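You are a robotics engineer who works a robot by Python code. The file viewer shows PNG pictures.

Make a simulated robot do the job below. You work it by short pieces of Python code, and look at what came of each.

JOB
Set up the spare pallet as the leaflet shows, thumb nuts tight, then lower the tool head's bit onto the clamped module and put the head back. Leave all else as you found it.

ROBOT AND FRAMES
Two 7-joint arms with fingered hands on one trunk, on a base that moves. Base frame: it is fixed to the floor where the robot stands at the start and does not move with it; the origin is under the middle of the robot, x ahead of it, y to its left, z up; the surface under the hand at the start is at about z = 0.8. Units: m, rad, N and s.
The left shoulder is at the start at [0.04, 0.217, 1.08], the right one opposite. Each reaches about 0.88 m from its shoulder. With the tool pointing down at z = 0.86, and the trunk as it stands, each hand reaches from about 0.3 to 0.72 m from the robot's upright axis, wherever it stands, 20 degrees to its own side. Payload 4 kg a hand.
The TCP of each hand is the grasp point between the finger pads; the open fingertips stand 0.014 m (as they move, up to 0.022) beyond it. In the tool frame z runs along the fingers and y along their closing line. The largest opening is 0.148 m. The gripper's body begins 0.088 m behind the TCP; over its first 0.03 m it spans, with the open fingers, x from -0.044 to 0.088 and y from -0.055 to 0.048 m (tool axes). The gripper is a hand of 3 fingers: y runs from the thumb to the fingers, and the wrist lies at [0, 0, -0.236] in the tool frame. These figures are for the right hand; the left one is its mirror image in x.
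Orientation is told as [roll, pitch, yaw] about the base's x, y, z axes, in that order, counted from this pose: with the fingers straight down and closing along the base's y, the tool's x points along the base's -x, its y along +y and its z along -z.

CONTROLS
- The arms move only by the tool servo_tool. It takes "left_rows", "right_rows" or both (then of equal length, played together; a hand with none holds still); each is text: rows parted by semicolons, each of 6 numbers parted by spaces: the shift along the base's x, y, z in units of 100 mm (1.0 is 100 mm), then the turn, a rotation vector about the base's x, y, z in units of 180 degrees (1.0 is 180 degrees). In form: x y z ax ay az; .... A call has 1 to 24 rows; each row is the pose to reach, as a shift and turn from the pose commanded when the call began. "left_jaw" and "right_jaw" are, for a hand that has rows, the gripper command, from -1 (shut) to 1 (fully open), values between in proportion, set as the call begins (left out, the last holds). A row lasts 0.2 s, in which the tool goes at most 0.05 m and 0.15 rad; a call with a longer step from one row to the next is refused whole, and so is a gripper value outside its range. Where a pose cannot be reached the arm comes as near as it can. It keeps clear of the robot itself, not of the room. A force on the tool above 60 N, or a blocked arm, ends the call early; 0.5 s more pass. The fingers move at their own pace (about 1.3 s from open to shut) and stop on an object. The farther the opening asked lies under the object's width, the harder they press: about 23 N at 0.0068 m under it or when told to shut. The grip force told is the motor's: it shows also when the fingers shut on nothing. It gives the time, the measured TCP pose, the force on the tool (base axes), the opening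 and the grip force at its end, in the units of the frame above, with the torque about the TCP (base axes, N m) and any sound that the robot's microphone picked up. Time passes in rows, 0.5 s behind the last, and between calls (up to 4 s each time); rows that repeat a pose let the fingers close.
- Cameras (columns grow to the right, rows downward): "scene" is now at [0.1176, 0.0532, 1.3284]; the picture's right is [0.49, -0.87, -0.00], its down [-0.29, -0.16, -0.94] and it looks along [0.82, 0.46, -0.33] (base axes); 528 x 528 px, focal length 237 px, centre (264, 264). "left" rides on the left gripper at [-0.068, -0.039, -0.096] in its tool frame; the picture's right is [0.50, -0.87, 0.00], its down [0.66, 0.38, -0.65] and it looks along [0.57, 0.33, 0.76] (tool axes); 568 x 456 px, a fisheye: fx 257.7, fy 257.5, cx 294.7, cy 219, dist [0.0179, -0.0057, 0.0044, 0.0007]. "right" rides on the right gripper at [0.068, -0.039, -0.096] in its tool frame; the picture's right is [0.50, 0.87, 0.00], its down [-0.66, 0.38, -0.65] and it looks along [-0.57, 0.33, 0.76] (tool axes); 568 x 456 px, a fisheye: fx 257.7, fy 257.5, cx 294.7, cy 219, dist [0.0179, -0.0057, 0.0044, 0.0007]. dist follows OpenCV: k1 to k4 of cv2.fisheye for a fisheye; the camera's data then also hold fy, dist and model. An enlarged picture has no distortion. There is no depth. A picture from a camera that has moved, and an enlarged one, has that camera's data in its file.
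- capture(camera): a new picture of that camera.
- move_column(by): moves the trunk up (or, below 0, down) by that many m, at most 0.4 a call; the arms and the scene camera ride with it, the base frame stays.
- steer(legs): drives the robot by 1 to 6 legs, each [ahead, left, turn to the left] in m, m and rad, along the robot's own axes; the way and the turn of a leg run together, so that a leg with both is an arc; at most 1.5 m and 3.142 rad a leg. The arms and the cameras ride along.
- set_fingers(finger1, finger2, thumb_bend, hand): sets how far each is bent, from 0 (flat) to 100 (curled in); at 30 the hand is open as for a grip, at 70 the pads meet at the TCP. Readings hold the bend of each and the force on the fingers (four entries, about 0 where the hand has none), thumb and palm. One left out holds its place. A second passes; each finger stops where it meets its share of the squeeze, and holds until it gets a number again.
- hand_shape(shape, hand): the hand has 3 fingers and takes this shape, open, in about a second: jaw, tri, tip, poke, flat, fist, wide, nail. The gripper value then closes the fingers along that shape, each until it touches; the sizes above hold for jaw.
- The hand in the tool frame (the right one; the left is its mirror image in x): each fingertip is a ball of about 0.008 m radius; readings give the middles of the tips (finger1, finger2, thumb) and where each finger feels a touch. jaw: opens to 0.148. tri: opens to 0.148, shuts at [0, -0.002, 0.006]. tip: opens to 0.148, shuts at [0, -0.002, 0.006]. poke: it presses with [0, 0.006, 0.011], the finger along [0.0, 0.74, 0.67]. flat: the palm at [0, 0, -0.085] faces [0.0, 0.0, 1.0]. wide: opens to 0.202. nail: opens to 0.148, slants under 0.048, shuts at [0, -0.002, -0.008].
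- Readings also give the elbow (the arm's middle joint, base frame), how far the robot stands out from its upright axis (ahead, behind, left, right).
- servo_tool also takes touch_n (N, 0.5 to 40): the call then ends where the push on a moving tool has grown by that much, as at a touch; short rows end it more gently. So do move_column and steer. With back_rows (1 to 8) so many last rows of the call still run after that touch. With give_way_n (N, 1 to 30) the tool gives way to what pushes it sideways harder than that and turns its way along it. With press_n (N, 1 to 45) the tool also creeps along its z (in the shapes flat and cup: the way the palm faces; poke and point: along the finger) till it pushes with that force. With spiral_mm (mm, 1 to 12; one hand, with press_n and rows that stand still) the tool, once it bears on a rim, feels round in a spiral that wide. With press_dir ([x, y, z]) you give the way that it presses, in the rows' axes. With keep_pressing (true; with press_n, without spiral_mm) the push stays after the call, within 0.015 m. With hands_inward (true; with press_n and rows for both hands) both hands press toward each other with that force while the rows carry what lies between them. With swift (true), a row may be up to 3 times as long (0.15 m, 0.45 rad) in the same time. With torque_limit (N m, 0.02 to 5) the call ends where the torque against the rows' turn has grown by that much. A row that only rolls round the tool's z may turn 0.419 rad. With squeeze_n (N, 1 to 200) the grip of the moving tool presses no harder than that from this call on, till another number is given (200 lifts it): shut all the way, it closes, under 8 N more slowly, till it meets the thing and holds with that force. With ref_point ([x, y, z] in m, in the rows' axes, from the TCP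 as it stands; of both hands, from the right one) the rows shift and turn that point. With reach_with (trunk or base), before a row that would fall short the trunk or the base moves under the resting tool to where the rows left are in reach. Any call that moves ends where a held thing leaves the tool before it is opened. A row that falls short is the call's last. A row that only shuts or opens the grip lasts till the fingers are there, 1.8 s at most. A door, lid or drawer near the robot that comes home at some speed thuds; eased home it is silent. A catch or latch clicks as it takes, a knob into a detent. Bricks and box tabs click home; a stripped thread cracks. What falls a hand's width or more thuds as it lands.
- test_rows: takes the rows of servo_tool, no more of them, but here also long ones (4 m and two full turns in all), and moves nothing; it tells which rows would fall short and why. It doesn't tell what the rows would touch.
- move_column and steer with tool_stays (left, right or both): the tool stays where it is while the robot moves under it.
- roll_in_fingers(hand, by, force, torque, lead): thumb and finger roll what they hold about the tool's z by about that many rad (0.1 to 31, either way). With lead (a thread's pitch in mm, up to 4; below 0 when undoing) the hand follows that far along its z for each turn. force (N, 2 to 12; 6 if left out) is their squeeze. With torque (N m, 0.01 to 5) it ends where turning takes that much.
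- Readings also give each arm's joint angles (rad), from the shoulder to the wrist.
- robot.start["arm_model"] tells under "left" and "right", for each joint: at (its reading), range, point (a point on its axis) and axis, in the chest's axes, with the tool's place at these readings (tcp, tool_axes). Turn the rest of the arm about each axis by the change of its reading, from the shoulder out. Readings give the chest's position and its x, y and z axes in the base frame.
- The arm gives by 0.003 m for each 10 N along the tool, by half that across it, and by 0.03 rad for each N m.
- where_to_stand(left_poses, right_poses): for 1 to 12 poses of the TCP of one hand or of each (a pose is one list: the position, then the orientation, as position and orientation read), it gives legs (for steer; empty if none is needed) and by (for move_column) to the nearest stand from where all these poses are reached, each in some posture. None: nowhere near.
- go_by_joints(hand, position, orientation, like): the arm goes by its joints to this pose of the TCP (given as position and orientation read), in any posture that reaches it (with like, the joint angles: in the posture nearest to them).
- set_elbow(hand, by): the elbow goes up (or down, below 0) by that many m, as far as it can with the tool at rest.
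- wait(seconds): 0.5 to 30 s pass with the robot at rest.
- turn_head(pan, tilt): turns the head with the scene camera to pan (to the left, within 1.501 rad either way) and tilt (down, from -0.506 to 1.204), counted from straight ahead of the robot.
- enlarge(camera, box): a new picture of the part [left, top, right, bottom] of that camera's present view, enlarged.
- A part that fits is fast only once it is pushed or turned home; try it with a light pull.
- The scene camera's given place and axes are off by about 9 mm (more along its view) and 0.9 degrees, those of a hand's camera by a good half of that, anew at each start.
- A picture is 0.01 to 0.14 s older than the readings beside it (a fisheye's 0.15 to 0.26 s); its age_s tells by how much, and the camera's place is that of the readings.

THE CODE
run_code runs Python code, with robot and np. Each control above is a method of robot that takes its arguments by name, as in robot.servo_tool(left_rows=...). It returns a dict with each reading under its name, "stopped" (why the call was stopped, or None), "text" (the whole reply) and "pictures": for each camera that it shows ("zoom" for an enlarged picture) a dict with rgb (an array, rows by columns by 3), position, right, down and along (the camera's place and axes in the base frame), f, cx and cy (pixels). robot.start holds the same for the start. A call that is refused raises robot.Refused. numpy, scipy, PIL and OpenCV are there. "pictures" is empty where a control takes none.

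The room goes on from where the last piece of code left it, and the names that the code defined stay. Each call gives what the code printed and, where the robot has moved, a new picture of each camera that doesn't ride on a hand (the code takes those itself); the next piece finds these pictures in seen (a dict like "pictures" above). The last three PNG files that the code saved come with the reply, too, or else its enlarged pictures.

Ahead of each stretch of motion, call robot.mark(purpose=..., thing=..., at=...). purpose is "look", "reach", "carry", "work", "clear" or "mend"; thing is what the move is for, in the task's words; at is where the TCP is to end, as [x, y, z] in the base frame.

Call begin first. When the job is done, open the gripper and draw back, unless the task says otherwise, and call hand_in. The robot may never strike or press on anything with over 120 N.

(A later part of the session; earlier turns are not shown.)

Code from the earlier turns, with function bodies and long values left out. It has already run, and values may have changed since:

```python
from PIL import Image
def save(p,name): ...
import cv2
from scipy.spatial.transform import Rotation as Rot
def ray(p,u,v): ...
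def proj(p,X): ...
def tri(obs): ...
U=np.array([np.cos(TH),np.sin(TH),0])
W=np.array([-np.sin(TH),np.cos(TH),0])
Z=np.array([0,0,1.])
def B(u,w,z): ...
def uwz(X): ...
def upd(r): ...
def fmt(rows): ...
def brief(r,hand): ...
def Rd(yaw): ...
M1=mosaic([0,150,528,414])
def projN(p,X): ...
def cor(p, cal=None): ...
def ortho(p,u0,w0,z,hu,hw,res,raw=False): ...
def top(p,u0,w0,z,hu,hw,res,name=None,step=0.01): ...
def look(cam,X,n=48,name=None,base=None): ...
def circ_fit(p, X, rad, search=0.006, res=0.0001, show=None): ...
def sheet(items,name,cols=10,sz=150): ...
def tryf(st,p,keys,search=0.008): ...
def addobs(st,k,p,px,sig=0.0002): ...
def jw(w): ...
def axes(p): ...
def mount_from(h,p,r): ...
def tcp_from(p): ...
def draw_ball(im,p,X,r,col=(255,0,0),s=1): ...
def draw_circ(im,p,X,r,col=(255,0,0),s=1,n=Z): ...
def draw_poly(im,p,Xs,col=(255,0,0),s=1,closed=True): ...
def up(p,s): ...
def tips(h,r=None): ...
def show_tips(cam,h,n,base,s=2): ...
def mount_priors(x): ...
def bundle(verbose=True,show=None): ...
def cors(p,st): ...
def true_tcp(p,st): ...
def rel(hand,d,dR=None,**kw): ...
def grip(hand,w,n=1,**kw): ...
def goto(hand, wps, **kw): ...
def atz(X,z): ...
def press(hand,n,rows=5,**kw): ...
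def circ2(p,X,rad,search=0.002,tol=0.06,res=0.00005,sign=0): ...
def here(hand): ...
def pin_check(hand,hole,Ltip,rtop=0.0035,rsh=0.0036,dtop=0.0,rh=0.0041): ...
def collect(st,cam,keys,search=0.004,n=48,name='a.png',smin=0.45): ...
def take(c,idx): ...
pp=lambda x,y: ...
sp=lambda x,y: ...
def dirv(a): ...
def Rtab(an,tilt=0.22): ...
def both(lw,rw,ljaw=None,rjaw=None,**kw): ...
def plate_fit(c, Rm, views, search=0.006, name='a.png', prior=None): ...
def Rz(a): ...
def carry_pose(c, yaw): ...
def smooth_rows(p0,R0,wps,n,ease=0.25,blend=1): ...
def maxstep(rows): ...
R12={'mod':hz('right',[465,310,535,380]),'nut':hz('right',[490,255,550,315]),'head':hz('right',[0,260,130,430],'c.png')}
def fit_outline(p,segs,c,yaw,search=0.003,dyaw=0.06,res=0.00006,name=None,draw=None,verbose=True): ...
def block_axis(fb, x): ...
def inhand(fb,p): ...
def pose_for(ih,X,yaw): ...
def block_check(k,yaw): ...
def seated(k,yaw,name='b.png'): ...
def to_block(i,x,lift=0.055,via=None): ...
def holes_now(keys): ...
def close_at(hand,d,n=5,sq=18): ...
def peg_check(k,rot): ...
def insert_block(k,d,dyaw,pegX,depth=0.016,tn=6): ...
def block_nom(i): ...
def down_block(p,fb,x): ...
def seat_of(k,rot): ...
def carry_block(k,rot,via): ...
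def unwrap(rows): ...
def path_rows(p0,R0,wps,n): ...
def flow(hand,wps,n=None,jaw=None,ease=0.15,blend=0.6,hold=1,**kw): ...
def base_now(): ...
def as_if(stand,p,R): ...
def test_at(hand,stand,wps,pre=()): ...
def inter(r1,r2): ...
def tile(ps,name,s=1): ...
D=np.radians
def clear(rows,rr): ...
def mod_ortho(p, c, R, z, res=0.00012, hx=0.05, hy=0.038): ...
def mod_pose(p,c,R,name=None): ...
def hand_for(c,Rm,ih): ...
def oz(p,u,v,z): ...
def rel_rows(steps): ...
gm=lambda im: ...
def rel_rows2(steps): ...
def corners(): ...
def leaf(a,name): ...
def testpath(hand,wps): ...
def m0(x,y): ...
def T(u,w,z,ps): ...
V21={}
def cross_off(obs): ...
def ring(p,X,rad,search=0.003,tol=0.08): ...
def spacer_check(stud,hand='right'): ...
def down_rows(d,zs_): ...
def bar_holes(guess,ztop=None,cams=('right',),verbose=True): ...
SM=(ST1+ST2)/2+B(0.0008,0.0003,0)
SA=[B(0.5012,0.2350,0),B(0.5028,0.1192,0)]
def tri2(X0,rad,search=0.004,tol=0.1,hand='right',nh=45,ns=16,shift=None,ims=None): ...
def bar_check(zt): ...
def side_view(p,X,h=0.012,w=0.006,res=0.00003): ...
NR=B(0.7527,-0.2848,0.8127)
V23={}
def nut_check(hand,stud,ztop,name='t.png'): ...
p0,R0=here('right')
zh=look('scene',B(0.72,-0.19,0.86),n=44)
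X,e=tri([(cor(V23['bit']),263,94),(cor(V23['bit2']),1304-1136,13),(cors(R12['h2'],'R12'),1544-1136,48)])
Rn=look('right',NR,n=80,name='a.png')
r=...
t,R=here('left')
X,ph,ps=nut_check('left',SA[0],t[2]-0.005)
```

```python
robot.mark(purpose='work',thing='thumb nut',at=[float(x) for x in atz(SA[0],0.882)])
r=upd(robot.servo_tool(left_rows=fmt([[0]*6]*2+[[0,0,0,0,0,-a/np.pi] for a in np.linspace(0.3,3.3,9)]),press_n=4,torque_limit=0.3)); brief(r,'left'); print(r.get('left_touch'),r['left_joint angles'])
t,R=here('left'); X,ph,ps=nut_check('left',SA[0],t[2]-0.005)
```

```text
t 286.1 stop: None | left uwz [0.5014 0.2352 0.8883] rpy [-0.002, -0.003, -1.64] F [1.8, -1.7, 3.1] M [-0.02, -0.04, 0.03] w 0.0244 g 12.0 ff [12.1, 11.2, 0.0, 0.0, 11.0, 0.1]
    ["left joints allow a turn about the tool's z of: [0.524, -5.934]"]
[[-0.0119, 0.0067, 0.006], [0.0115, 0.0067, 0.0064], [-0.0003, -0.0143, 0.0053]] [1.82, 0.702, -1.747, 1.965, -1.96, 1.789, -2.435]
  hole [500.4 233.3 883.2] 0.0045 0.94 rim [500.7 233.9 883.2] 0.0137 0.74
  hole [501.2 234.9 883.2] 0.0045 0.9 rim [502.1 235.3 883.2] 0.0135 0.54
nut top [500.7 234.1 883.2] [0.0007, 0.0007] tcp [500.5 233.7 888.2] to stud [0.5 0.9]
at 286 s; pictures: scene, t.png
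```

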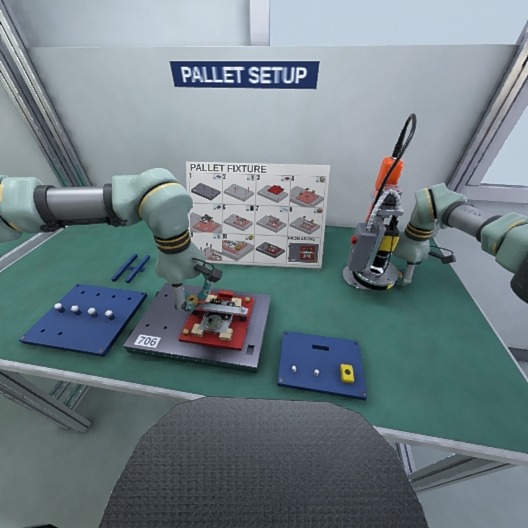

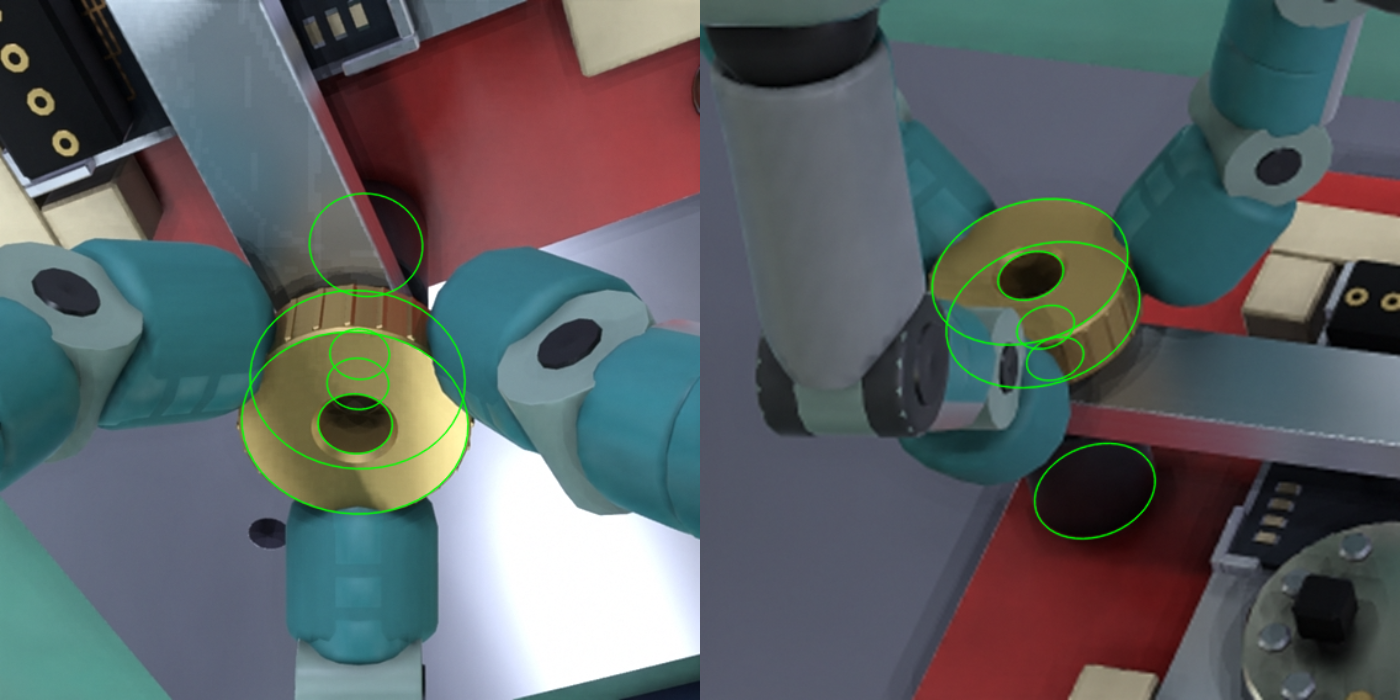

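```python
r=upd(robot.roll_in_fingers(hand='left',by=12.5,lead=1.25,torque=0.2)); brief(r,'left'); print(r['left_fingertips'],r['left_joint angles'])
t,R=here('left'); X,ph,ps=nut_check('left',SA[0],0.881)
```

```text
t 335.0 stop: None | left uwz [0.4999 0.2345 0.8846] rpy [-0.008, 0.006, -1.574] F [0.0, 0.1, 0.3] M [0.01, -0.03, 0.0] w 0.0352 g 0.0 ff [0.0, 0.1, 0.0, 0.0, 0.1, 0.0]
    ['fingers rolled: 12.497', 'strokes: 5']
[[-0.0208, 0.0128, 0.0063], [0.0225, 0.0129, 0.0062], [-0.0002, -0.025, 0.0058]] [1.899, 0.679, -1.869, 1.962, -1.873, 1.677, -2.334]
  hole [499.8 233.8 881. ] 0.0045 0.92 rim [500.1 234.5 881. ] 0.0137 0.89
  hole [500.9 234.8 881. ] 0.0045 0.89 rim [501.8 235.2 881. ] 0.0135 0.61
nut top [499.8 233.8 882. ] [0.0005, 0.0005] tcp [499.4 233.8 884.3] to stud [1.4 1.2]
at 335 s; pictures: scene, t.png
```

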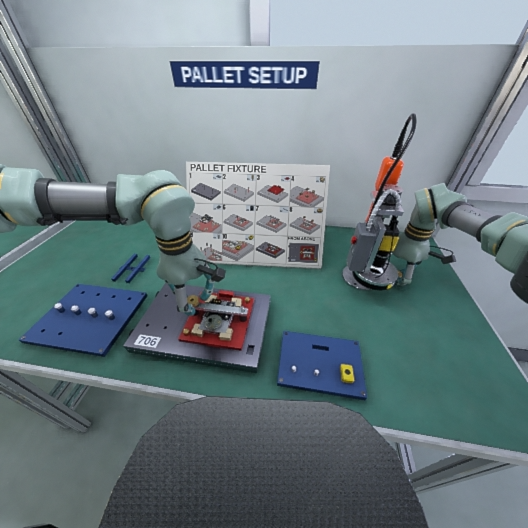

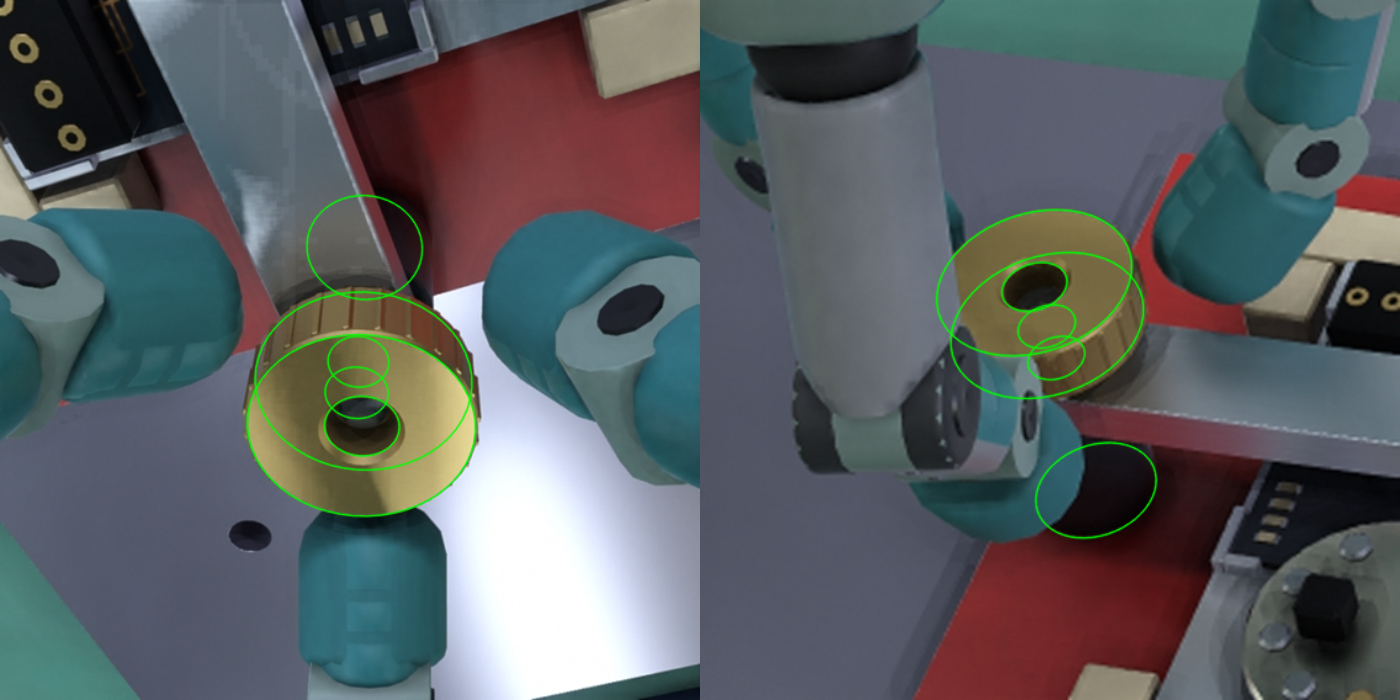

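```python
def roll_rows(ang,dz=0,d=0*Z,lead_in=0,step=0.41):
    n=int(np.ceil(abs(ang)/step))+1; w_=np.ones(n); w_[0]=w_[-1]=0.5; s=np.cumsum(w_)/w_.sum()
    return [[0]*6]*lead_in+[list((d*min(1,3*x)+dz*x*Z)*10)+[0,0,-ang*x/np.pi] for x in s]
def back_stroke(hand,ang,d=0*Z,lead_in=2,w=0.033):
    try: r=upd(robot.servo_tool(**{hand+'_rows':fmt(roll_rows(-ang,0,d,lead_in)),hand+'_jaw':jw(w)}))
    except robot.Refused as e:
        print('refused',e); raise
    brief(r,hand); return r
def fwd_stroke(hand,ang,dz,tq=0.25,sq=12,lead_in=3):
    r=upd(robot.servo_tool(**{hand+'_rows':fmt(roll_rows(ang,dz,0*Z,lead_in)),hand+'_jaw':-1},squeeze_n=sq,torque_limit=tq)); brief(r,hand); print('   j',r[hand+'_joint angles'],r.get(hand+'_touch')); return r
r=back_stroke('left',5.2,0*Z,lead_in=0,w=0.0352); print(r['left_joint angles'])
t,R=here('left'); X,ph,ps=nut_check('left',SA[0],0.8807)
```

```text
t 338.3 stop: None | left uwz [0.5001 0.2348 0.8841] rpy [-0.011, -0.004, -2.658] F [-1.2, 0.4, -0.3] M [-0.02, -0.03, -0.01] w 0.0354 g 0.0 ff [0.1, 0.0, 0.0, 0.0, 0.1, 0.0]
    ["left joints allow a turn about the tool's z of: [5.76, -0.698]"]
[1.45, 0.672, -1.246, 1.962, -2.429, 2.335, 2.559]
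  hole [500.9 234.3 880.7] 0.0045 0.94 rim [501.6 234.5 880.7] 0.0139 0.84
  hole [501.1 235.  880.7] 0.0045 0.89 rim [501.5 235.2 880.7] 0.0139 0.78
nut top [499.8 234.2 882.2] [0.0001, 0.0001] tcp [500.4 233.7 884.6] to stud [1.4 0.8]
at 338 s; pictures: scene, t.png
```

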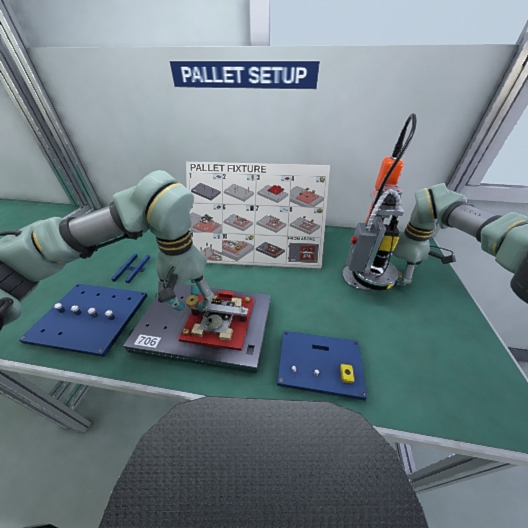

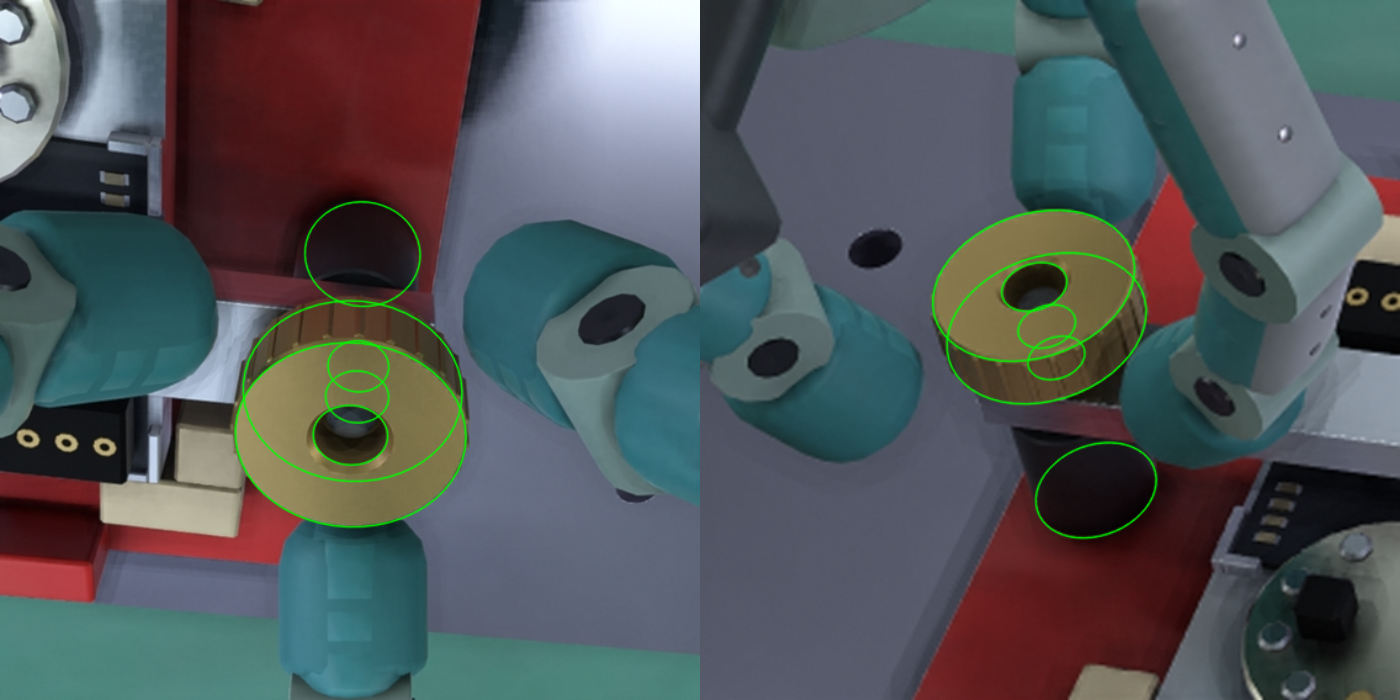

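```python
def nut_z(stud,z0):
    ps=cor(look('scene',atz(stud,z0),n=20)); a=circ2(ps,atz(stud,z0),0.0137,search=0.003,tol=0.03); o,dv=ray(ps,*a['px']); h=(stud-o)*[1,1,0]; s=(h@h)/(h@dv); z=(o+dv*s)[2]; print('   nut top z %.1f (fit %.2f)'%(z*1e3,a['s'])); return z,ps
nut_z(SA[0],0.8807)
r=upd(robot.servo_tool(left_rows=fmt(roll_rows(5.4,-0.0008,B(0.0006,0.0004,0),3)),left_jaw=-1,squeeze_n=12,torque_limit=0.25)); brief(r,'left'); print(r['left_joint angles'],r.get('left_touch'))
z,ps=nut_z(SA[0],0.8795); save(ps,'b.png')
```

```text
nut top z 881.2 (fit 0.80)
t 343.1 stop: None | left uwz [0.5012 0.2339 0.8842] rpy [-0.008, 0.002, -1.776] F [-1.4, -2.3, -0.6] M [-0.02, 0.05, -0.01] w 0.0256 g 12.3 ff [10.5, 9.1, 0.0, 0.0, 10.7, 0.0]
    ["left joints allow a turn about the tool's z of: [0.349, -6.109]"]
[1.922, 0.674, -1.909, 1.962, -1.847, 1.634, -2.524] [[-0.0125, 0.007, 0.0041], [0.0107, 0.0062, 0.0051], [-0.0004, -0.0137, 0.0039]]
   nut top z 880.6 (fit 0.74)
at 343 s; pictures: scene, b.png
```

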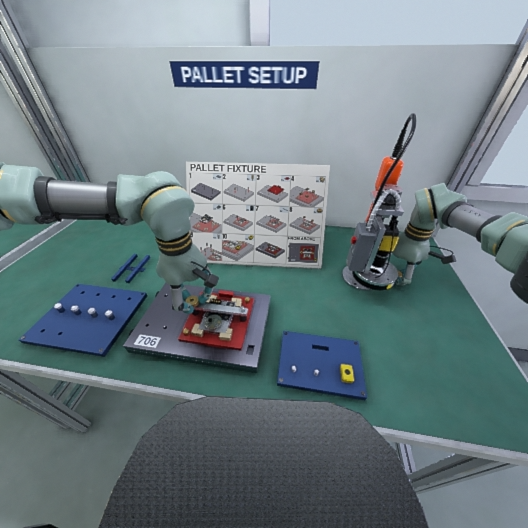

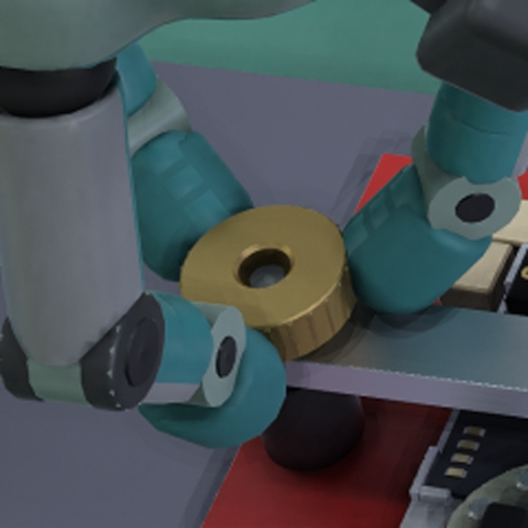

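```python
for k in range(3):
    r=back_stroke('left',5.4,lead_in=2)
    z,ps=nut_z(SA[0],z)
    t,R=here('left'); dz=float(np.clip(0.8822-t[2],-0.001,0))
    r=fwd_stroke('left',5.4,dz)
    z,ps=nut_z(SA[0],z-0.001)
    if r['stopped']: break
save(ps,'b.png')
```

```text
t 347.6 stop: None | left uwz [0.5005 0.2347 0.8839] rpy [-0.01, -0.001, -2.659] F [-0.5, 0.0, 0.3] M [0.01, 0.02, -0.01] w 0.0333 g 0.2 ff [0.1, 0.0, 0.0, 0.0, 0.0, 0.1]
    ["left joints allow a turn about the tool's z of: [5.76, -0.698]"]
   nut top z 880.1 (fit 0.80)
t 352.4 stop: stopped in row 18 (left hand): the torque grew by the amount asked; the commanded pose is now the measured one | left uwz [0.5015 0.2353 0.8829] rpy [-0.013, 0.002, -1.765] F [-0.1, -1.3, 0.3] M [-0.03, -0.04, 0.24] w 0.0246 g 11.5 ff [12.2, 10.4, 0.0, 0.0, 11.5, 0.0]
    ["left joints allow a turn about the tool's z of: [0.349, -6.109]", 'stopped in row 18 (left hand): the torque grew by the amount asked; the commanded pose is now the measured one']
   j [1.918, 0.674, -1.902, 1.953, -1.847, 1.646, -2.524] [[-0.0124, 0.0068, 0.0057], [0.0117, 0.0049, 0.005], [0.0004, -0.0155, 0.0054]]
   nut top z 879.7 (fit 0.66)
at 352 s; pictures: scene, b.png
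```

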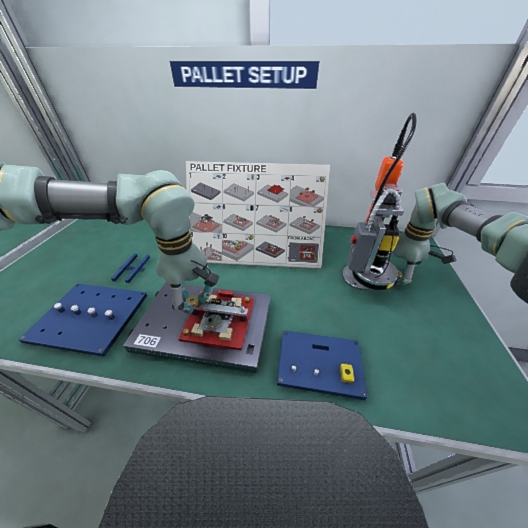

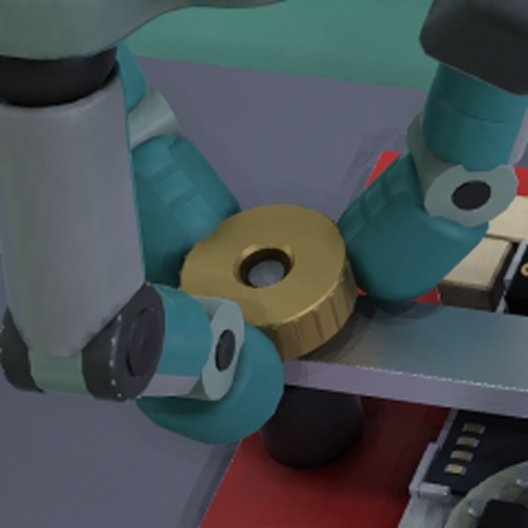

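```python
La=look('left',atz(SA[0],0.875),n=60)
r=upd(robot.servo_tool(left_rows=fmt([[0]*6]+[[0,0,0,0,0,-a/np.pi] for a in (0.06,0.12,0.18,0.24,0.30,0.33,0.33)]),left_jaw=-1,squeeze_n=22,torque_limit=0.4)); brief(r,'left'); print(r['left_joint angles'],r.get('left_touch'))
Lb=look('left',atz(SA[0],0.875),n=60)
a=top(cor(La),*uwz(SA[0])[:2],0.8785,0.02,0.02,0.00007); b=top(cor(Lb),*uwz(SA[0])[:2],0.8785,0.02,0.02,0.00007)
Image.fromarray(np.hstack([a,b])).save('t.png')
```

```text
t 354.2 stop: None | left uwz [0.5011 0.2354 0.8824] rpy [-0.014, -0.002, -2.088] F [-0.9, 0.9, 0.3] M [0.0, 0.02, 0.33] w 0.0243 g 21.9 ff [19.2, 21.8, 0.1, 0.0, 19.4, 0.0]
    ["left joints allow a turn about the tool's z of: [0.175, -6.283]"]
[1.934, 0.667, -1.927, 1.951, -1.827, 1.625, -2.843] [[-0.0139, 0.0056, 0.0067], [0.011, 0.0055, 0.0053], [-0.0001, -0.0144, 0.0053]]
at 354 s; pictures: scene, t.png
```

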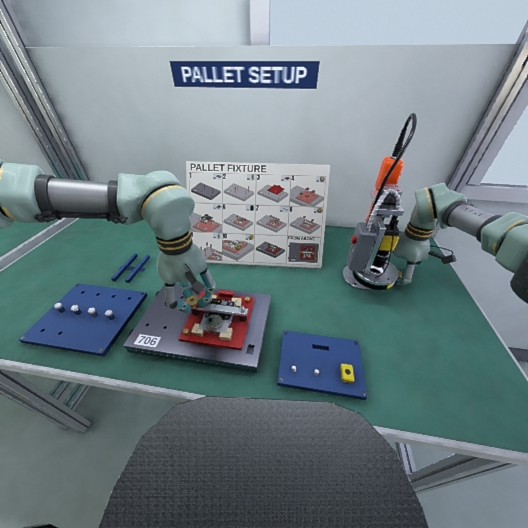

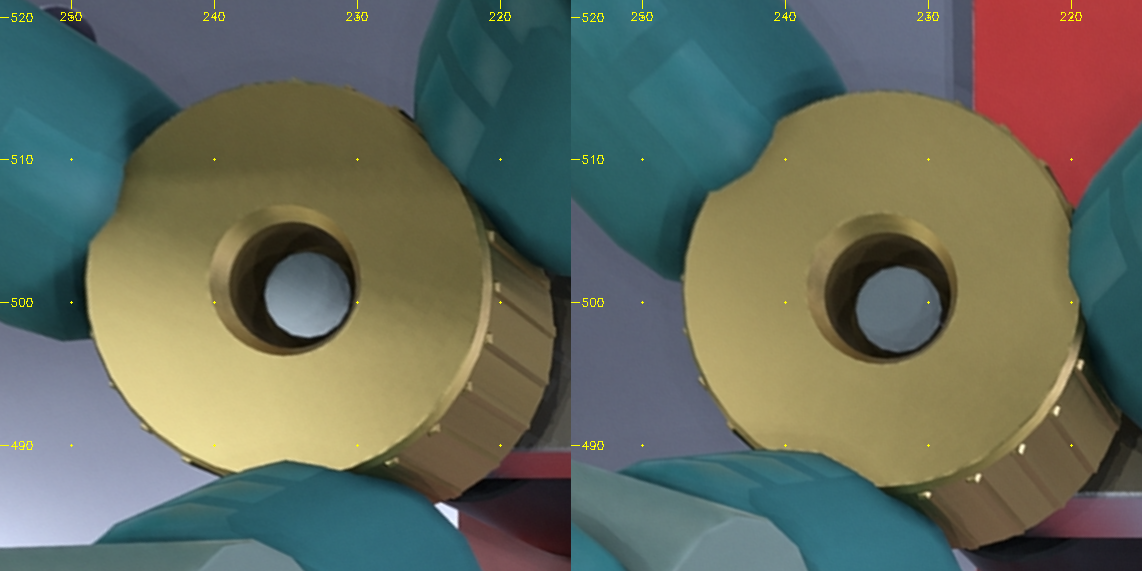

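```python
r=back_stroke('left',2.1,lead_in=2)
r=upd(robot.servo_tool(left_rows=fmt([[0]*6]*3+[[0,0,0,0,0,-a/np.pi] for a in np.arange(0.12,1.5,0.12)]),left_jaw=-1,squeeze_n=22,torque_limit=0.5)); brief(r,'left'); print(r['left_joint angles'],r.get('left_touch'))
z,ps=nut_z(SA[0],0.879); save(ps,'b.png'); Lb=look('left',atz(SA[0],0.875),n=60,name='a.png')
```

```text
t 357.2 stop: None | left uwz [0.5012 0.2359 0.8833] rpy [-0.014, 0.004, 0.0] F [-0.1, 0.5, 0.3] M [0.01, 0.01, -0.03] w 0.0333 g 0.1 ff [0.0, 0.0, 0.0, 0.0, 0.1, 0.0]
    ["left joints allow a turn about the tool's z of: [2.269, -4.363]"]
t 362.9 stop: None | left uwz [0.4971 0.2288 0.8864] rpy [-0.015, -0.004, -1.443] F [-14.5, -12.0, 3.1] M [-0.12, 0.11, 0.07] w 0.0038 g 22.0 ff [0.1, 0.0, 0.0, 0.0, 29.5, 0.1]
    ["left joints allow a turn about the tool's z of: [0.698, -5.76]"]
[1.899, 0.675, -1.871, 1.958, -1.855, 1.665, -2.199] [None, None, [-0.001, -0.0094, 0.0069]]
   nut top z 881.5 (fit 0.01)
at 363 s; pictures: scene, b.png, a.png
```

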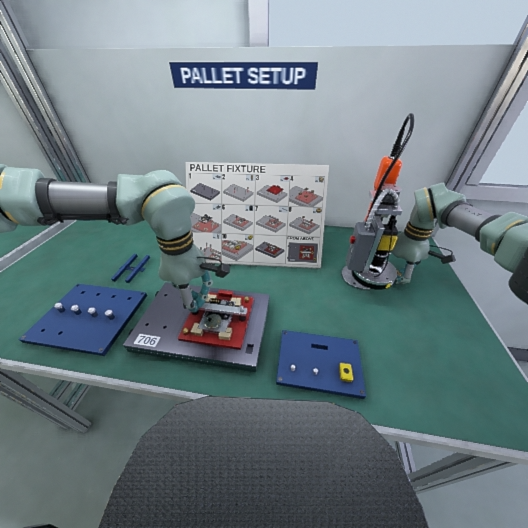

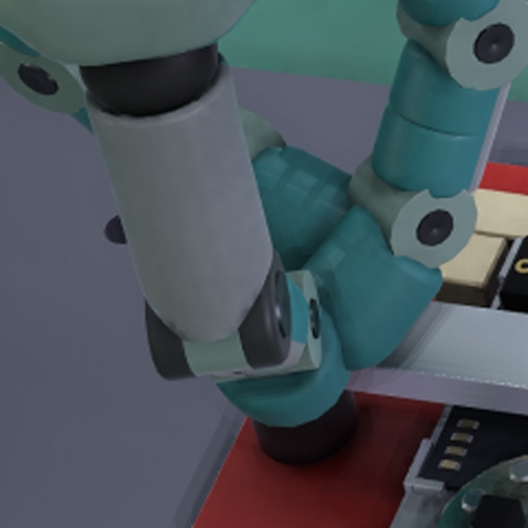

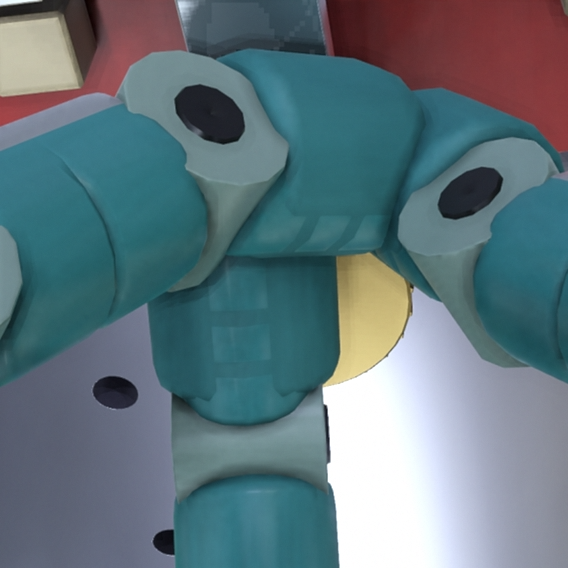

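```python
robot.mark(purpose='mend',thing='thumb nut',at=[float(x) for x in atz(SA[0],0.886)])
r=upd(robot.servo_tool(left_rows=fmt([[0,0,0.03,0,0,0]]*3),left_jaw=jw(0.036))); brief(r,'left'); print(r['left_fingertips'])
z,ps=nut_z(SA[0],0.879); Lb=look('left',atz(SA[0],0.875),n=60,name='a.png')
zs=look('scene',SM,n=44,name='b.png')
f_=circ2(cor(look('scene',B(0.5547,0.1213,0.848),n=16)),B(0.5547,0.1213,0.848),0.0033,search=0.003,tol=0.2); print('pin F',(uwz(f_['X'])*1e3).round(1),f_['s'])
```

```text
t 364.9 stop: None | left uwz [0.5002 0.2348 0.8874] rpy [-0.007, 0.001, -1.44] F [-0.1, 0.1, -0.2] M [-0.01, 0.0, 0.01] w 0.0377 g 0.1 ff [0.1, 0.0, 0.0, 0.0, 0.0, 0.0]
    ["left joints allow a turn about the tool's z of: [0.698, -5.76]"]
[[-0.0233, 0.0131, 0.0056], [0.0218, 0.0127, 0.0061], [0.0001, -0.0273, 0.005]]
   nut top z 879.6 (fit 0.35)
pin F [554.8 121.3 848. ] 0.7698308229446411
at 365 s; pictures: scene, a.png, b.png
```

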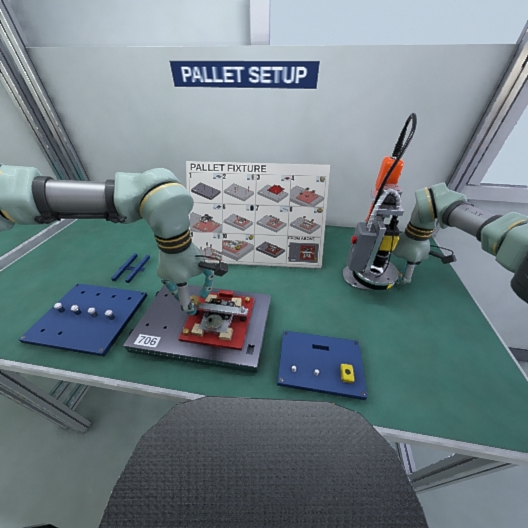

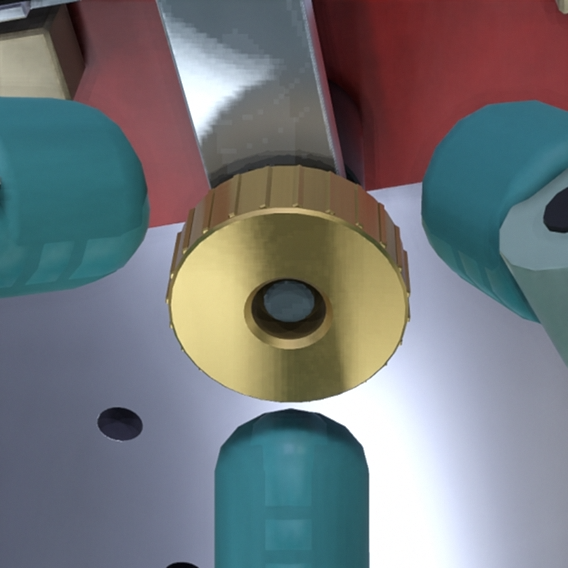

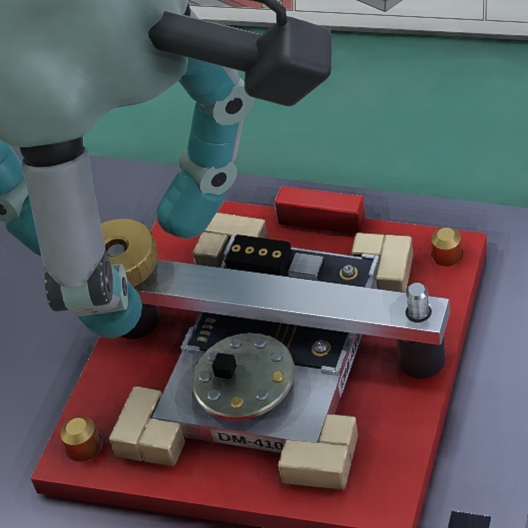

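```python
def knurl(p,stud,ztop,name=None):
    a=circ2(p,atz(stud,ztop),0.0135,search=0.003,tol=0.04); c=a['X']; rr_=a['r']
    d=(p['position']-c)*[1,1,0]; a0=np.arctan2(d@W,d@U); an=a0+np.radians(np.arange(-40,40,0.25)); zz=-np.arange(0.0015,0.008,0.0001)
    P=c+(rr_+0.0003)*np.array([dirv(x) for x in an])[None]+zz[:,None,None]*Z
    m=(projN(p,P)-.5).astype(np.float32); im=cv2.remap(p['rgb'],m[...,0],m[...,1],cv2.INTER_CUBIC); g=np.log(im.astype(float).mean(2)+10).mean(0); e=np.abs(np.gradient(g)); e=e-e.mean()
    best=max(((abs((e*np.exp(1j*N*an)).sum()),N) for N in range(16,40))); N=24; ph_=np.degrees(np.angle((e*np.exp(1j*N*an)).sum()))/N%(360/N)
    print('knurl N',best[1],'phase %.1f deg'%ph_,'r',round(rr_,4),'cam az',round(np.degrees(a0))); return ph_,im
k0=knurl(cor(La),SA[0],0.879); k1=knurl(cor(Lb),SA[0],0.879)
Image.fromarray(cv2.resize(np.vstack([k0[1],k1[1]]),None,fx=3,fy=3)).save('t.png')
```

```text
knurl N 25 phase 14.1 deg r 0.0137 cam az -122
knurl N 25 phase 13.6 deg r 0.0139 cam az -104
at 365 s; pictures: t.png
```

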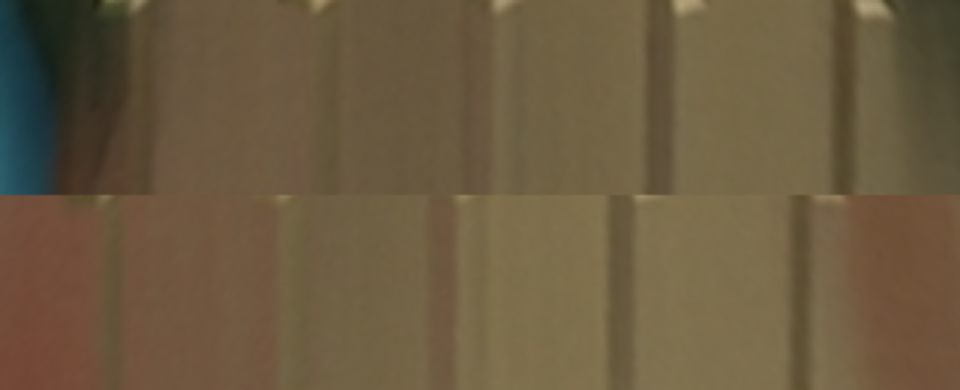

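```python
robot.mark(purpose='work',thing='thumb nut',at=[float(x) for x in atz(SA[0],0.8805)])
p0,R0=here('left'); print(uwz(p0))
r=goto('left',[(B(0.5009,0.2350,0.8803),Rd(D(-48)),0.003)],astep=0.14)
r=close_at('left',0*Z,n=3,sq=20); print(r['left_fingertips'])
k=knurl(cor(look('left',atz(SA[0],0.875),n=60)),SA[0],0.879)
for i in range(4):
    r=upd(robot.servo_tool(left_rows=fmt([[0,0,0,0,0,-a/np.pi] for a in (0.06,0.12)])))
    print(r['clock'],'M',r['left_moment'],'F',r['left_force'],r['left_finger forces'],r['left_orientation'],r.get('left_touch'),[l for l in r['text'].split('\n') if 'sound' in l])
    Lb=look('left',atz(SA[0],0.875),n=60); k=knurl(cor(Lb),SA[0],0.879)
    if r['left_moment'][2]>0.47 or r['left_gripper_width']<0.02: break
save(Lb,'a.png')
```

```text
[0.5007 0.2345 0.8872]
t 366.6 stop: None | left uwz [0.5008 0.2344 0.8791] rpy [-0.003, 0.001, -1.063] F [0.0, 0.1, 0.3] M [0.0, 0.02, 0.02] w 0.0374 g 0.0 ff [0.1, 0.0, 0.0, 0.1, 0.1, 0.1]
    ["left joints allow a turn about the tool's z of: [1.222, -5.411]"]
   cam-tcp [501.5 234.9 879.5] [-0.003  0.    -0.841] aim [500.9 235.  880.3]
t 369.3 stop: None | left uwz [0.5029 0.2357 0.877 ] rpy [-0.003, 0.001, -1.063] F [-0.4, -0.3, 0.4] M [0.0, 0.01, 0.01] w 0.0238 g 19.6 ff [16.3, 17.3, 0.1, 0.0, 18.9, 0.1]
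    ["left joints allow a turn about the tool's z of: [1.222, -5.411]"]
[[-0.0113, 0.0059, 0.005], [0.0129, 0.0052, 0.0051], [0.0006, -0.0152, 0.0047]]
[[-0.0147, 0.0095, 0.0048], [0.0148, 0.0087, 0.0063], [-0.0006, -0.0192, 0.0059]]
knurl N 23 phase 13.9 deg r 0.0139 cam az -82
370.2 M [-0.04, 0.04, 0.06] F [1.4, -2.2, 0.2] [16.5, 18.7, 0.0, 0.1, 18.4, 0.1] [-0.005, -0.001, -1.179] [[-0.0097, 0.0069, 0.0053], [0.0115, 0.0064, 0.0059], [0.0009, -0.0151, 0.0049]] []
knurl N 24 phase 13.6 deg r 0.0137 cam az -88
371.1 M [0.01, 0.0, 0.14] F [1.2, -1.1, -0.5] [17.8, 17.4, 0.0, 0.0, 18.3, 0.0] [-0.004, -0.002, -1.299] [[-0.0097, 0.007, 0.0049], [0.0121, 0.0049, 0.005], [-0.0004, -0.0153, 0.0051]] []
knurl N 24 phase 13.1 deg r 0.0139 cam az -95
372.1 M [0.0, -0.01, 0.31] F [2.3, -0.4, -0.3] [20.2, 18.2, 0.1, 0.0, 19.1, 0.0] [-0.004, 0.0, -1.413] [[-0.0105, 0.0077, 0.0045], [0.0113, 0.0043, 0.0055], [0.0009, -0.0152, 0.0052]] []
knurl N 25 phase 13.3 deg r 0.0137 cam az -102
373.1 M [-0.02, -0.04, 0.34] F [1.4, 3.9, -0.6] [25.9, 17.4, 0.0, 0.0, 18.7, 0.0] [-0.009, 0.0, -1.532] [[-0.0123, 0.0091, 0.0068], [0.0106, 0.004, 0.0053], [-0.0003, -0.0145, 0.005]] []
knurl N 24 phase 12.5 deg r 0.0137 cam az -109
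at 373 s; pictures: scene, a.png
```

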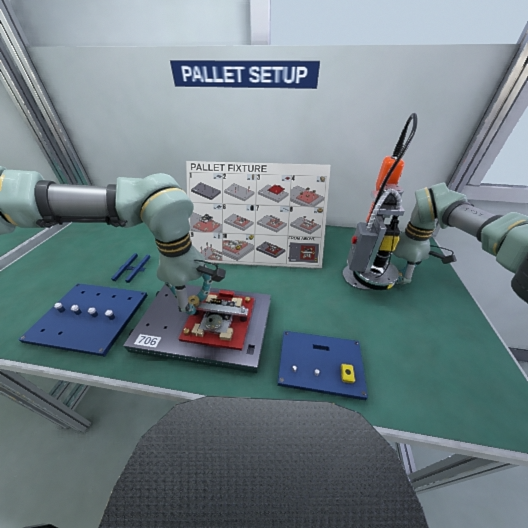

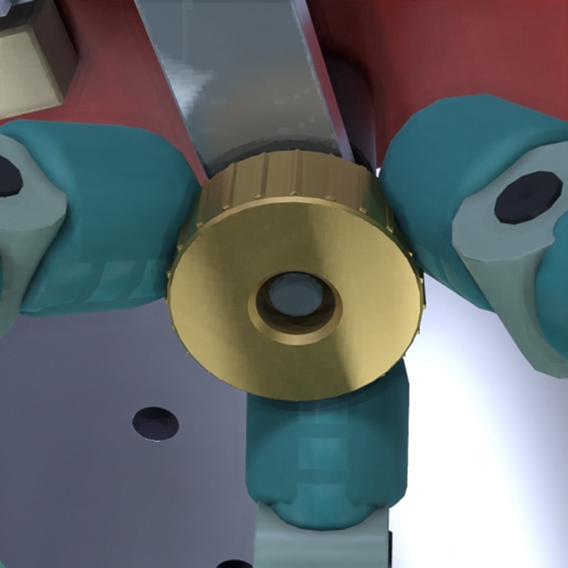

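```python
robot.mark(purpose='clear',thing='thumb nut',at=[float(x) for x in atz(SA[0],0.91)])
r=upd(robot.servo_tool(left_rows=fmt([[0,0,0.005,0,0,0.1/np.pi],[0,0,0.03,0,0,0.2/np.pi]]),left_jaw=jw(0.036))); brief(r,'left')
k=knurl(cor(look('left',atz(SA[0],0.875),n=60)),SA[0],0.879)
save(V21['Spins'],'a.png'); im=top(cor(V21['Spins']),0.47,0.51,0.8125,0.05,0.10,0.0002,name='t.png')
a=cor(M1); q=proj(a,B(0.465,0.50,0.825)); Image.fromarray(cv2.resize(a['rgb'][int(q[1])-120:int(q[1])+120,int(q[0])-250:int(q[0])+250],None,fx=2,fy=2,interpolation=cv2.INTER_CUBIC)).save('b.png'); print(q)
```

```text
t 374.7 stop: None | left uwz [0.5002 0.2354 0.8809] rpy [-0.006, -0.003, -1.35] F [-0.6, -0.1, -0.7] M [0.02, -0.02, 0.01] w 0.0366 g 0.1 ff [0.0, 0.1, 0.0, 0.0, 0.0, 0.0]
    ["left joints allow a turn about the tool's z of: [0.873, -5.76]"]
knurl N 24 phase 13.1 deg r 0.0135 cam az -98
[ 529.8069 1245.064 ]
at 375 s; pictures: scene, a.png, t.png, b.png
```

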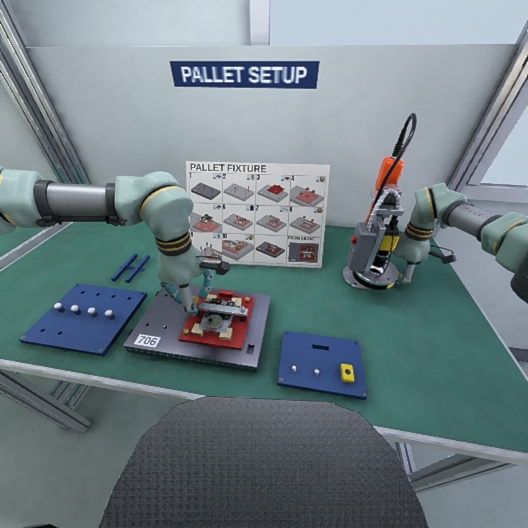

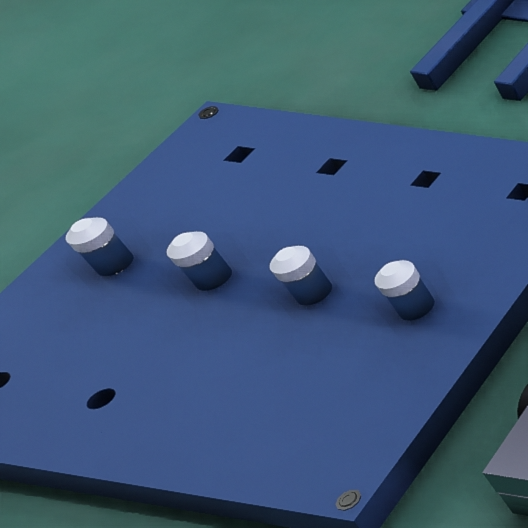

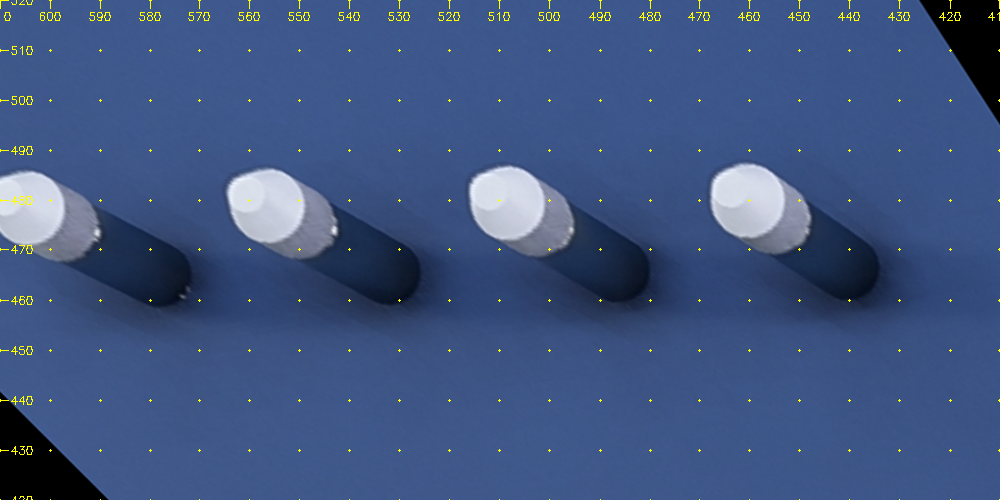

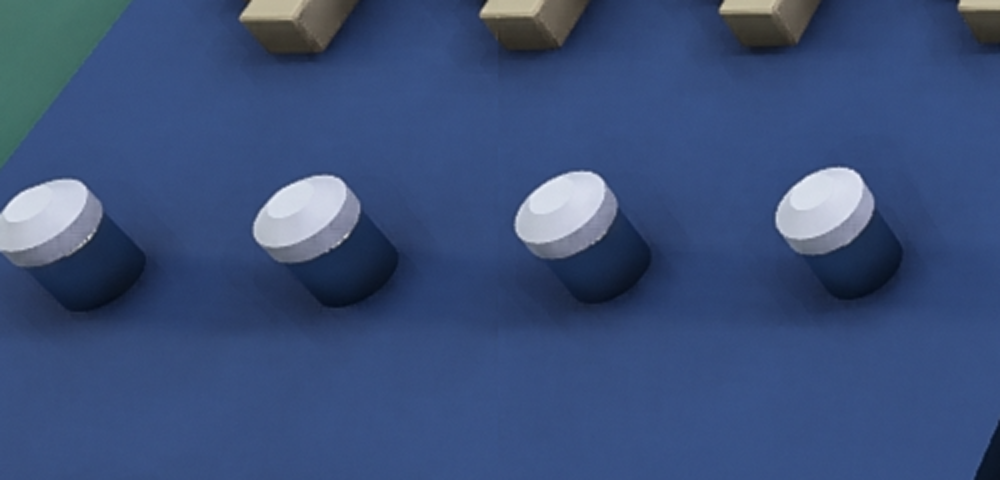

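```python
RP=[B(0.4663,0.4403,0.838),B(0.4659,0.4862,0.838),B(0.4654,0.532,0.838),B(0.465,0.5778,0.838)]
pr,Rr=here('right'); pl_,Rl=here('left')
wr=[(pr+B(0,-0.012,0.035),None,0.02),(B(0.72,-0.335,0.885),Rd(D(34)),0.04),(B(0.62,-0.34,0.915),Rd(D(55)),0.045),(B(0.51,-0.22,0.92),Rd(D(100)),0.045),(B(0.495,-0.02,0.92),Rd(D(170)),0.045),(atz(SA[1],0.915)+B(0,-0.01,0),Rd(D(236)),0.045),(atz(SA[1],0.889),Rd(D(240)),0.015)]
wl=[(pl_+0.04*Z,None,0.018),(B(0.485,0.33,0.925),Rd(D(20))),(atz(RP[0],0.90),Rd(D(105))),(atz(RP[0],0.868),Rd(D(120)),0.015)]
n=23; rr=smooth_rows(pr,Rr,wr,n,0.1,0.35); rl=smooth_rows(pl_,Rl,wl,n,0.12,0.4); print(maxstep(rr),maxstep(rl))
print([int(np.linalg.norm((pr+a[:3]/10)-(pl_+b[:3]/10))*1e3) for a,b in zip(rr,rl)])
print([int(np.linalg.norm((uwz(pr+a[:3]/10)-[0.679,-0.191,0])[:2])*1e3) for a in rr])
cams=[uwz(pr+a[:3]/10+Rot.from_rotvec(a[3:]*np.pi).as_matrix()@Rr@np.array([0.068,-0.039,-0.096])) for a in rr]
print([int(np.linalg.norm((c-[0.679,-0.18,0])[:2])*1e3) for c in cams])
print(robot.test_rows(left_rows=fmt(rl),right_rows=fmt(rr))['text'].split('\n')[0])
```

```text
(np.float64(0.053620314916467605), np.float64(0.19966012116889417)) (np.float64(0.015777665003487228), np.float64(0.1688485221158241))
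[584, 591, 608, 613, 609, 590, 567, 545, 523, 502, 480, 459, 439, 419, 399, 387, 378, 368, 359, 349, 334, 326, 323]
[120, 127, 141, 145, 153, 147, 144, 152, 167, 171, 177, 189, 205, 225, 246, 263, 279, 296, 313, 331, 347, 354, 356]
[178, 188, 215, 232, 241, 224, 198, 174, 152, 124, 105, 107, 130, 167, 209, 246, 281, 315, 348, 378, 403, 413, 416]
every row is in reach
at 375 s; pictures: scene
```

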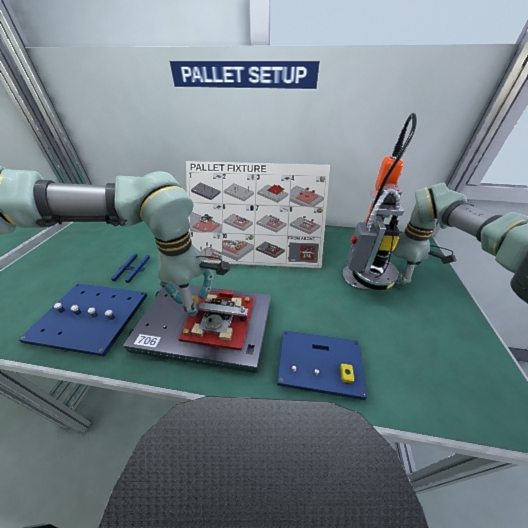

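```python
robot.mark(purpose='carry',thing='thumb nut',at=[float(x) for x in atz(SA[1],0.874)])
rr=np.vstack([rr,rr[-1:]]); rl=np.vstack([rl,rl[-1:]])
r=upd(robot.servo_tool(left_rows=fmt(rl),right_rows=fmt(rr),left_jaw=jw(0.026),swift=True)); brief(r,'left'); brief(r,'right'); print(r['right_fingertips'])
t,R=here('right'); X,ph,ps=nut_check('right',SA[1],t[2]+0.0105)
a=look('left',atz(SA[0],0.868),n=30); b=look('left',RP[0],n=60); c=look('right',atz(SA[0],0.868),n=60)
Image.fromarray(np.hstack([a['rgb'],b['rgb']])).save('a.png')
zs=look('scene',atz(SA[0],0.865),n=22,name='b.png')
```

```text
t 380.5 stop: None | left uwz [0.4684 0.4409 0.8681] rpy [0.005, 0.004, 1.88] F [-0.5, 0.2, 1.2] M [0.0, -0.01, 0.04] w 0.027 g 0.0 ff [0.0, 0.0, 0.0, 0.0, 0.0, 0.0]
    ["left joints allow a turn about the tool's z of: [3.491, -2.618]", "right joints allow a turn about the tool's z of: [5.061, -1.396]"]
t 380.5 stop: None | right uwz [0.5042 0.12   0.8895] rpy [0.002, -0.002, -2.32] F [-0.1, -0.4, 0.8] M [0.02, 0.03, -0.02] w 0.0196 g 7.3 ff [4.1, 4.9, 0.1, 0.1, 4.9, 0.0]
    ["left joints allow a turn about the tool's z of: [3.491, -2.618]", "right joints allow a turn about the tool's z of: [5.061, -1.396]"]
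[[0.0127, 0.0067, -0.009], [-0.0145, 0.0078, -0.0088], [-0.0002, -0.0181, -0.0089]]
  hole [501.5 119.6 899.8] 0.0051 0.77 rim [501.2 119.9 899.8] 0.0137 0.44
  hole [500.8 119.1 899.8] 0.0045 0.89 rim [501.2 119.3 899.8] 0.0139 0.33
nut top [501.4 119.2 899.3] [0.0002, 0.0002] tcp [503.6 119.6 889.1] to stud [ 1.4 -0. ]
at 381 s; pictures: scene, t.png, a.png, b.png
```

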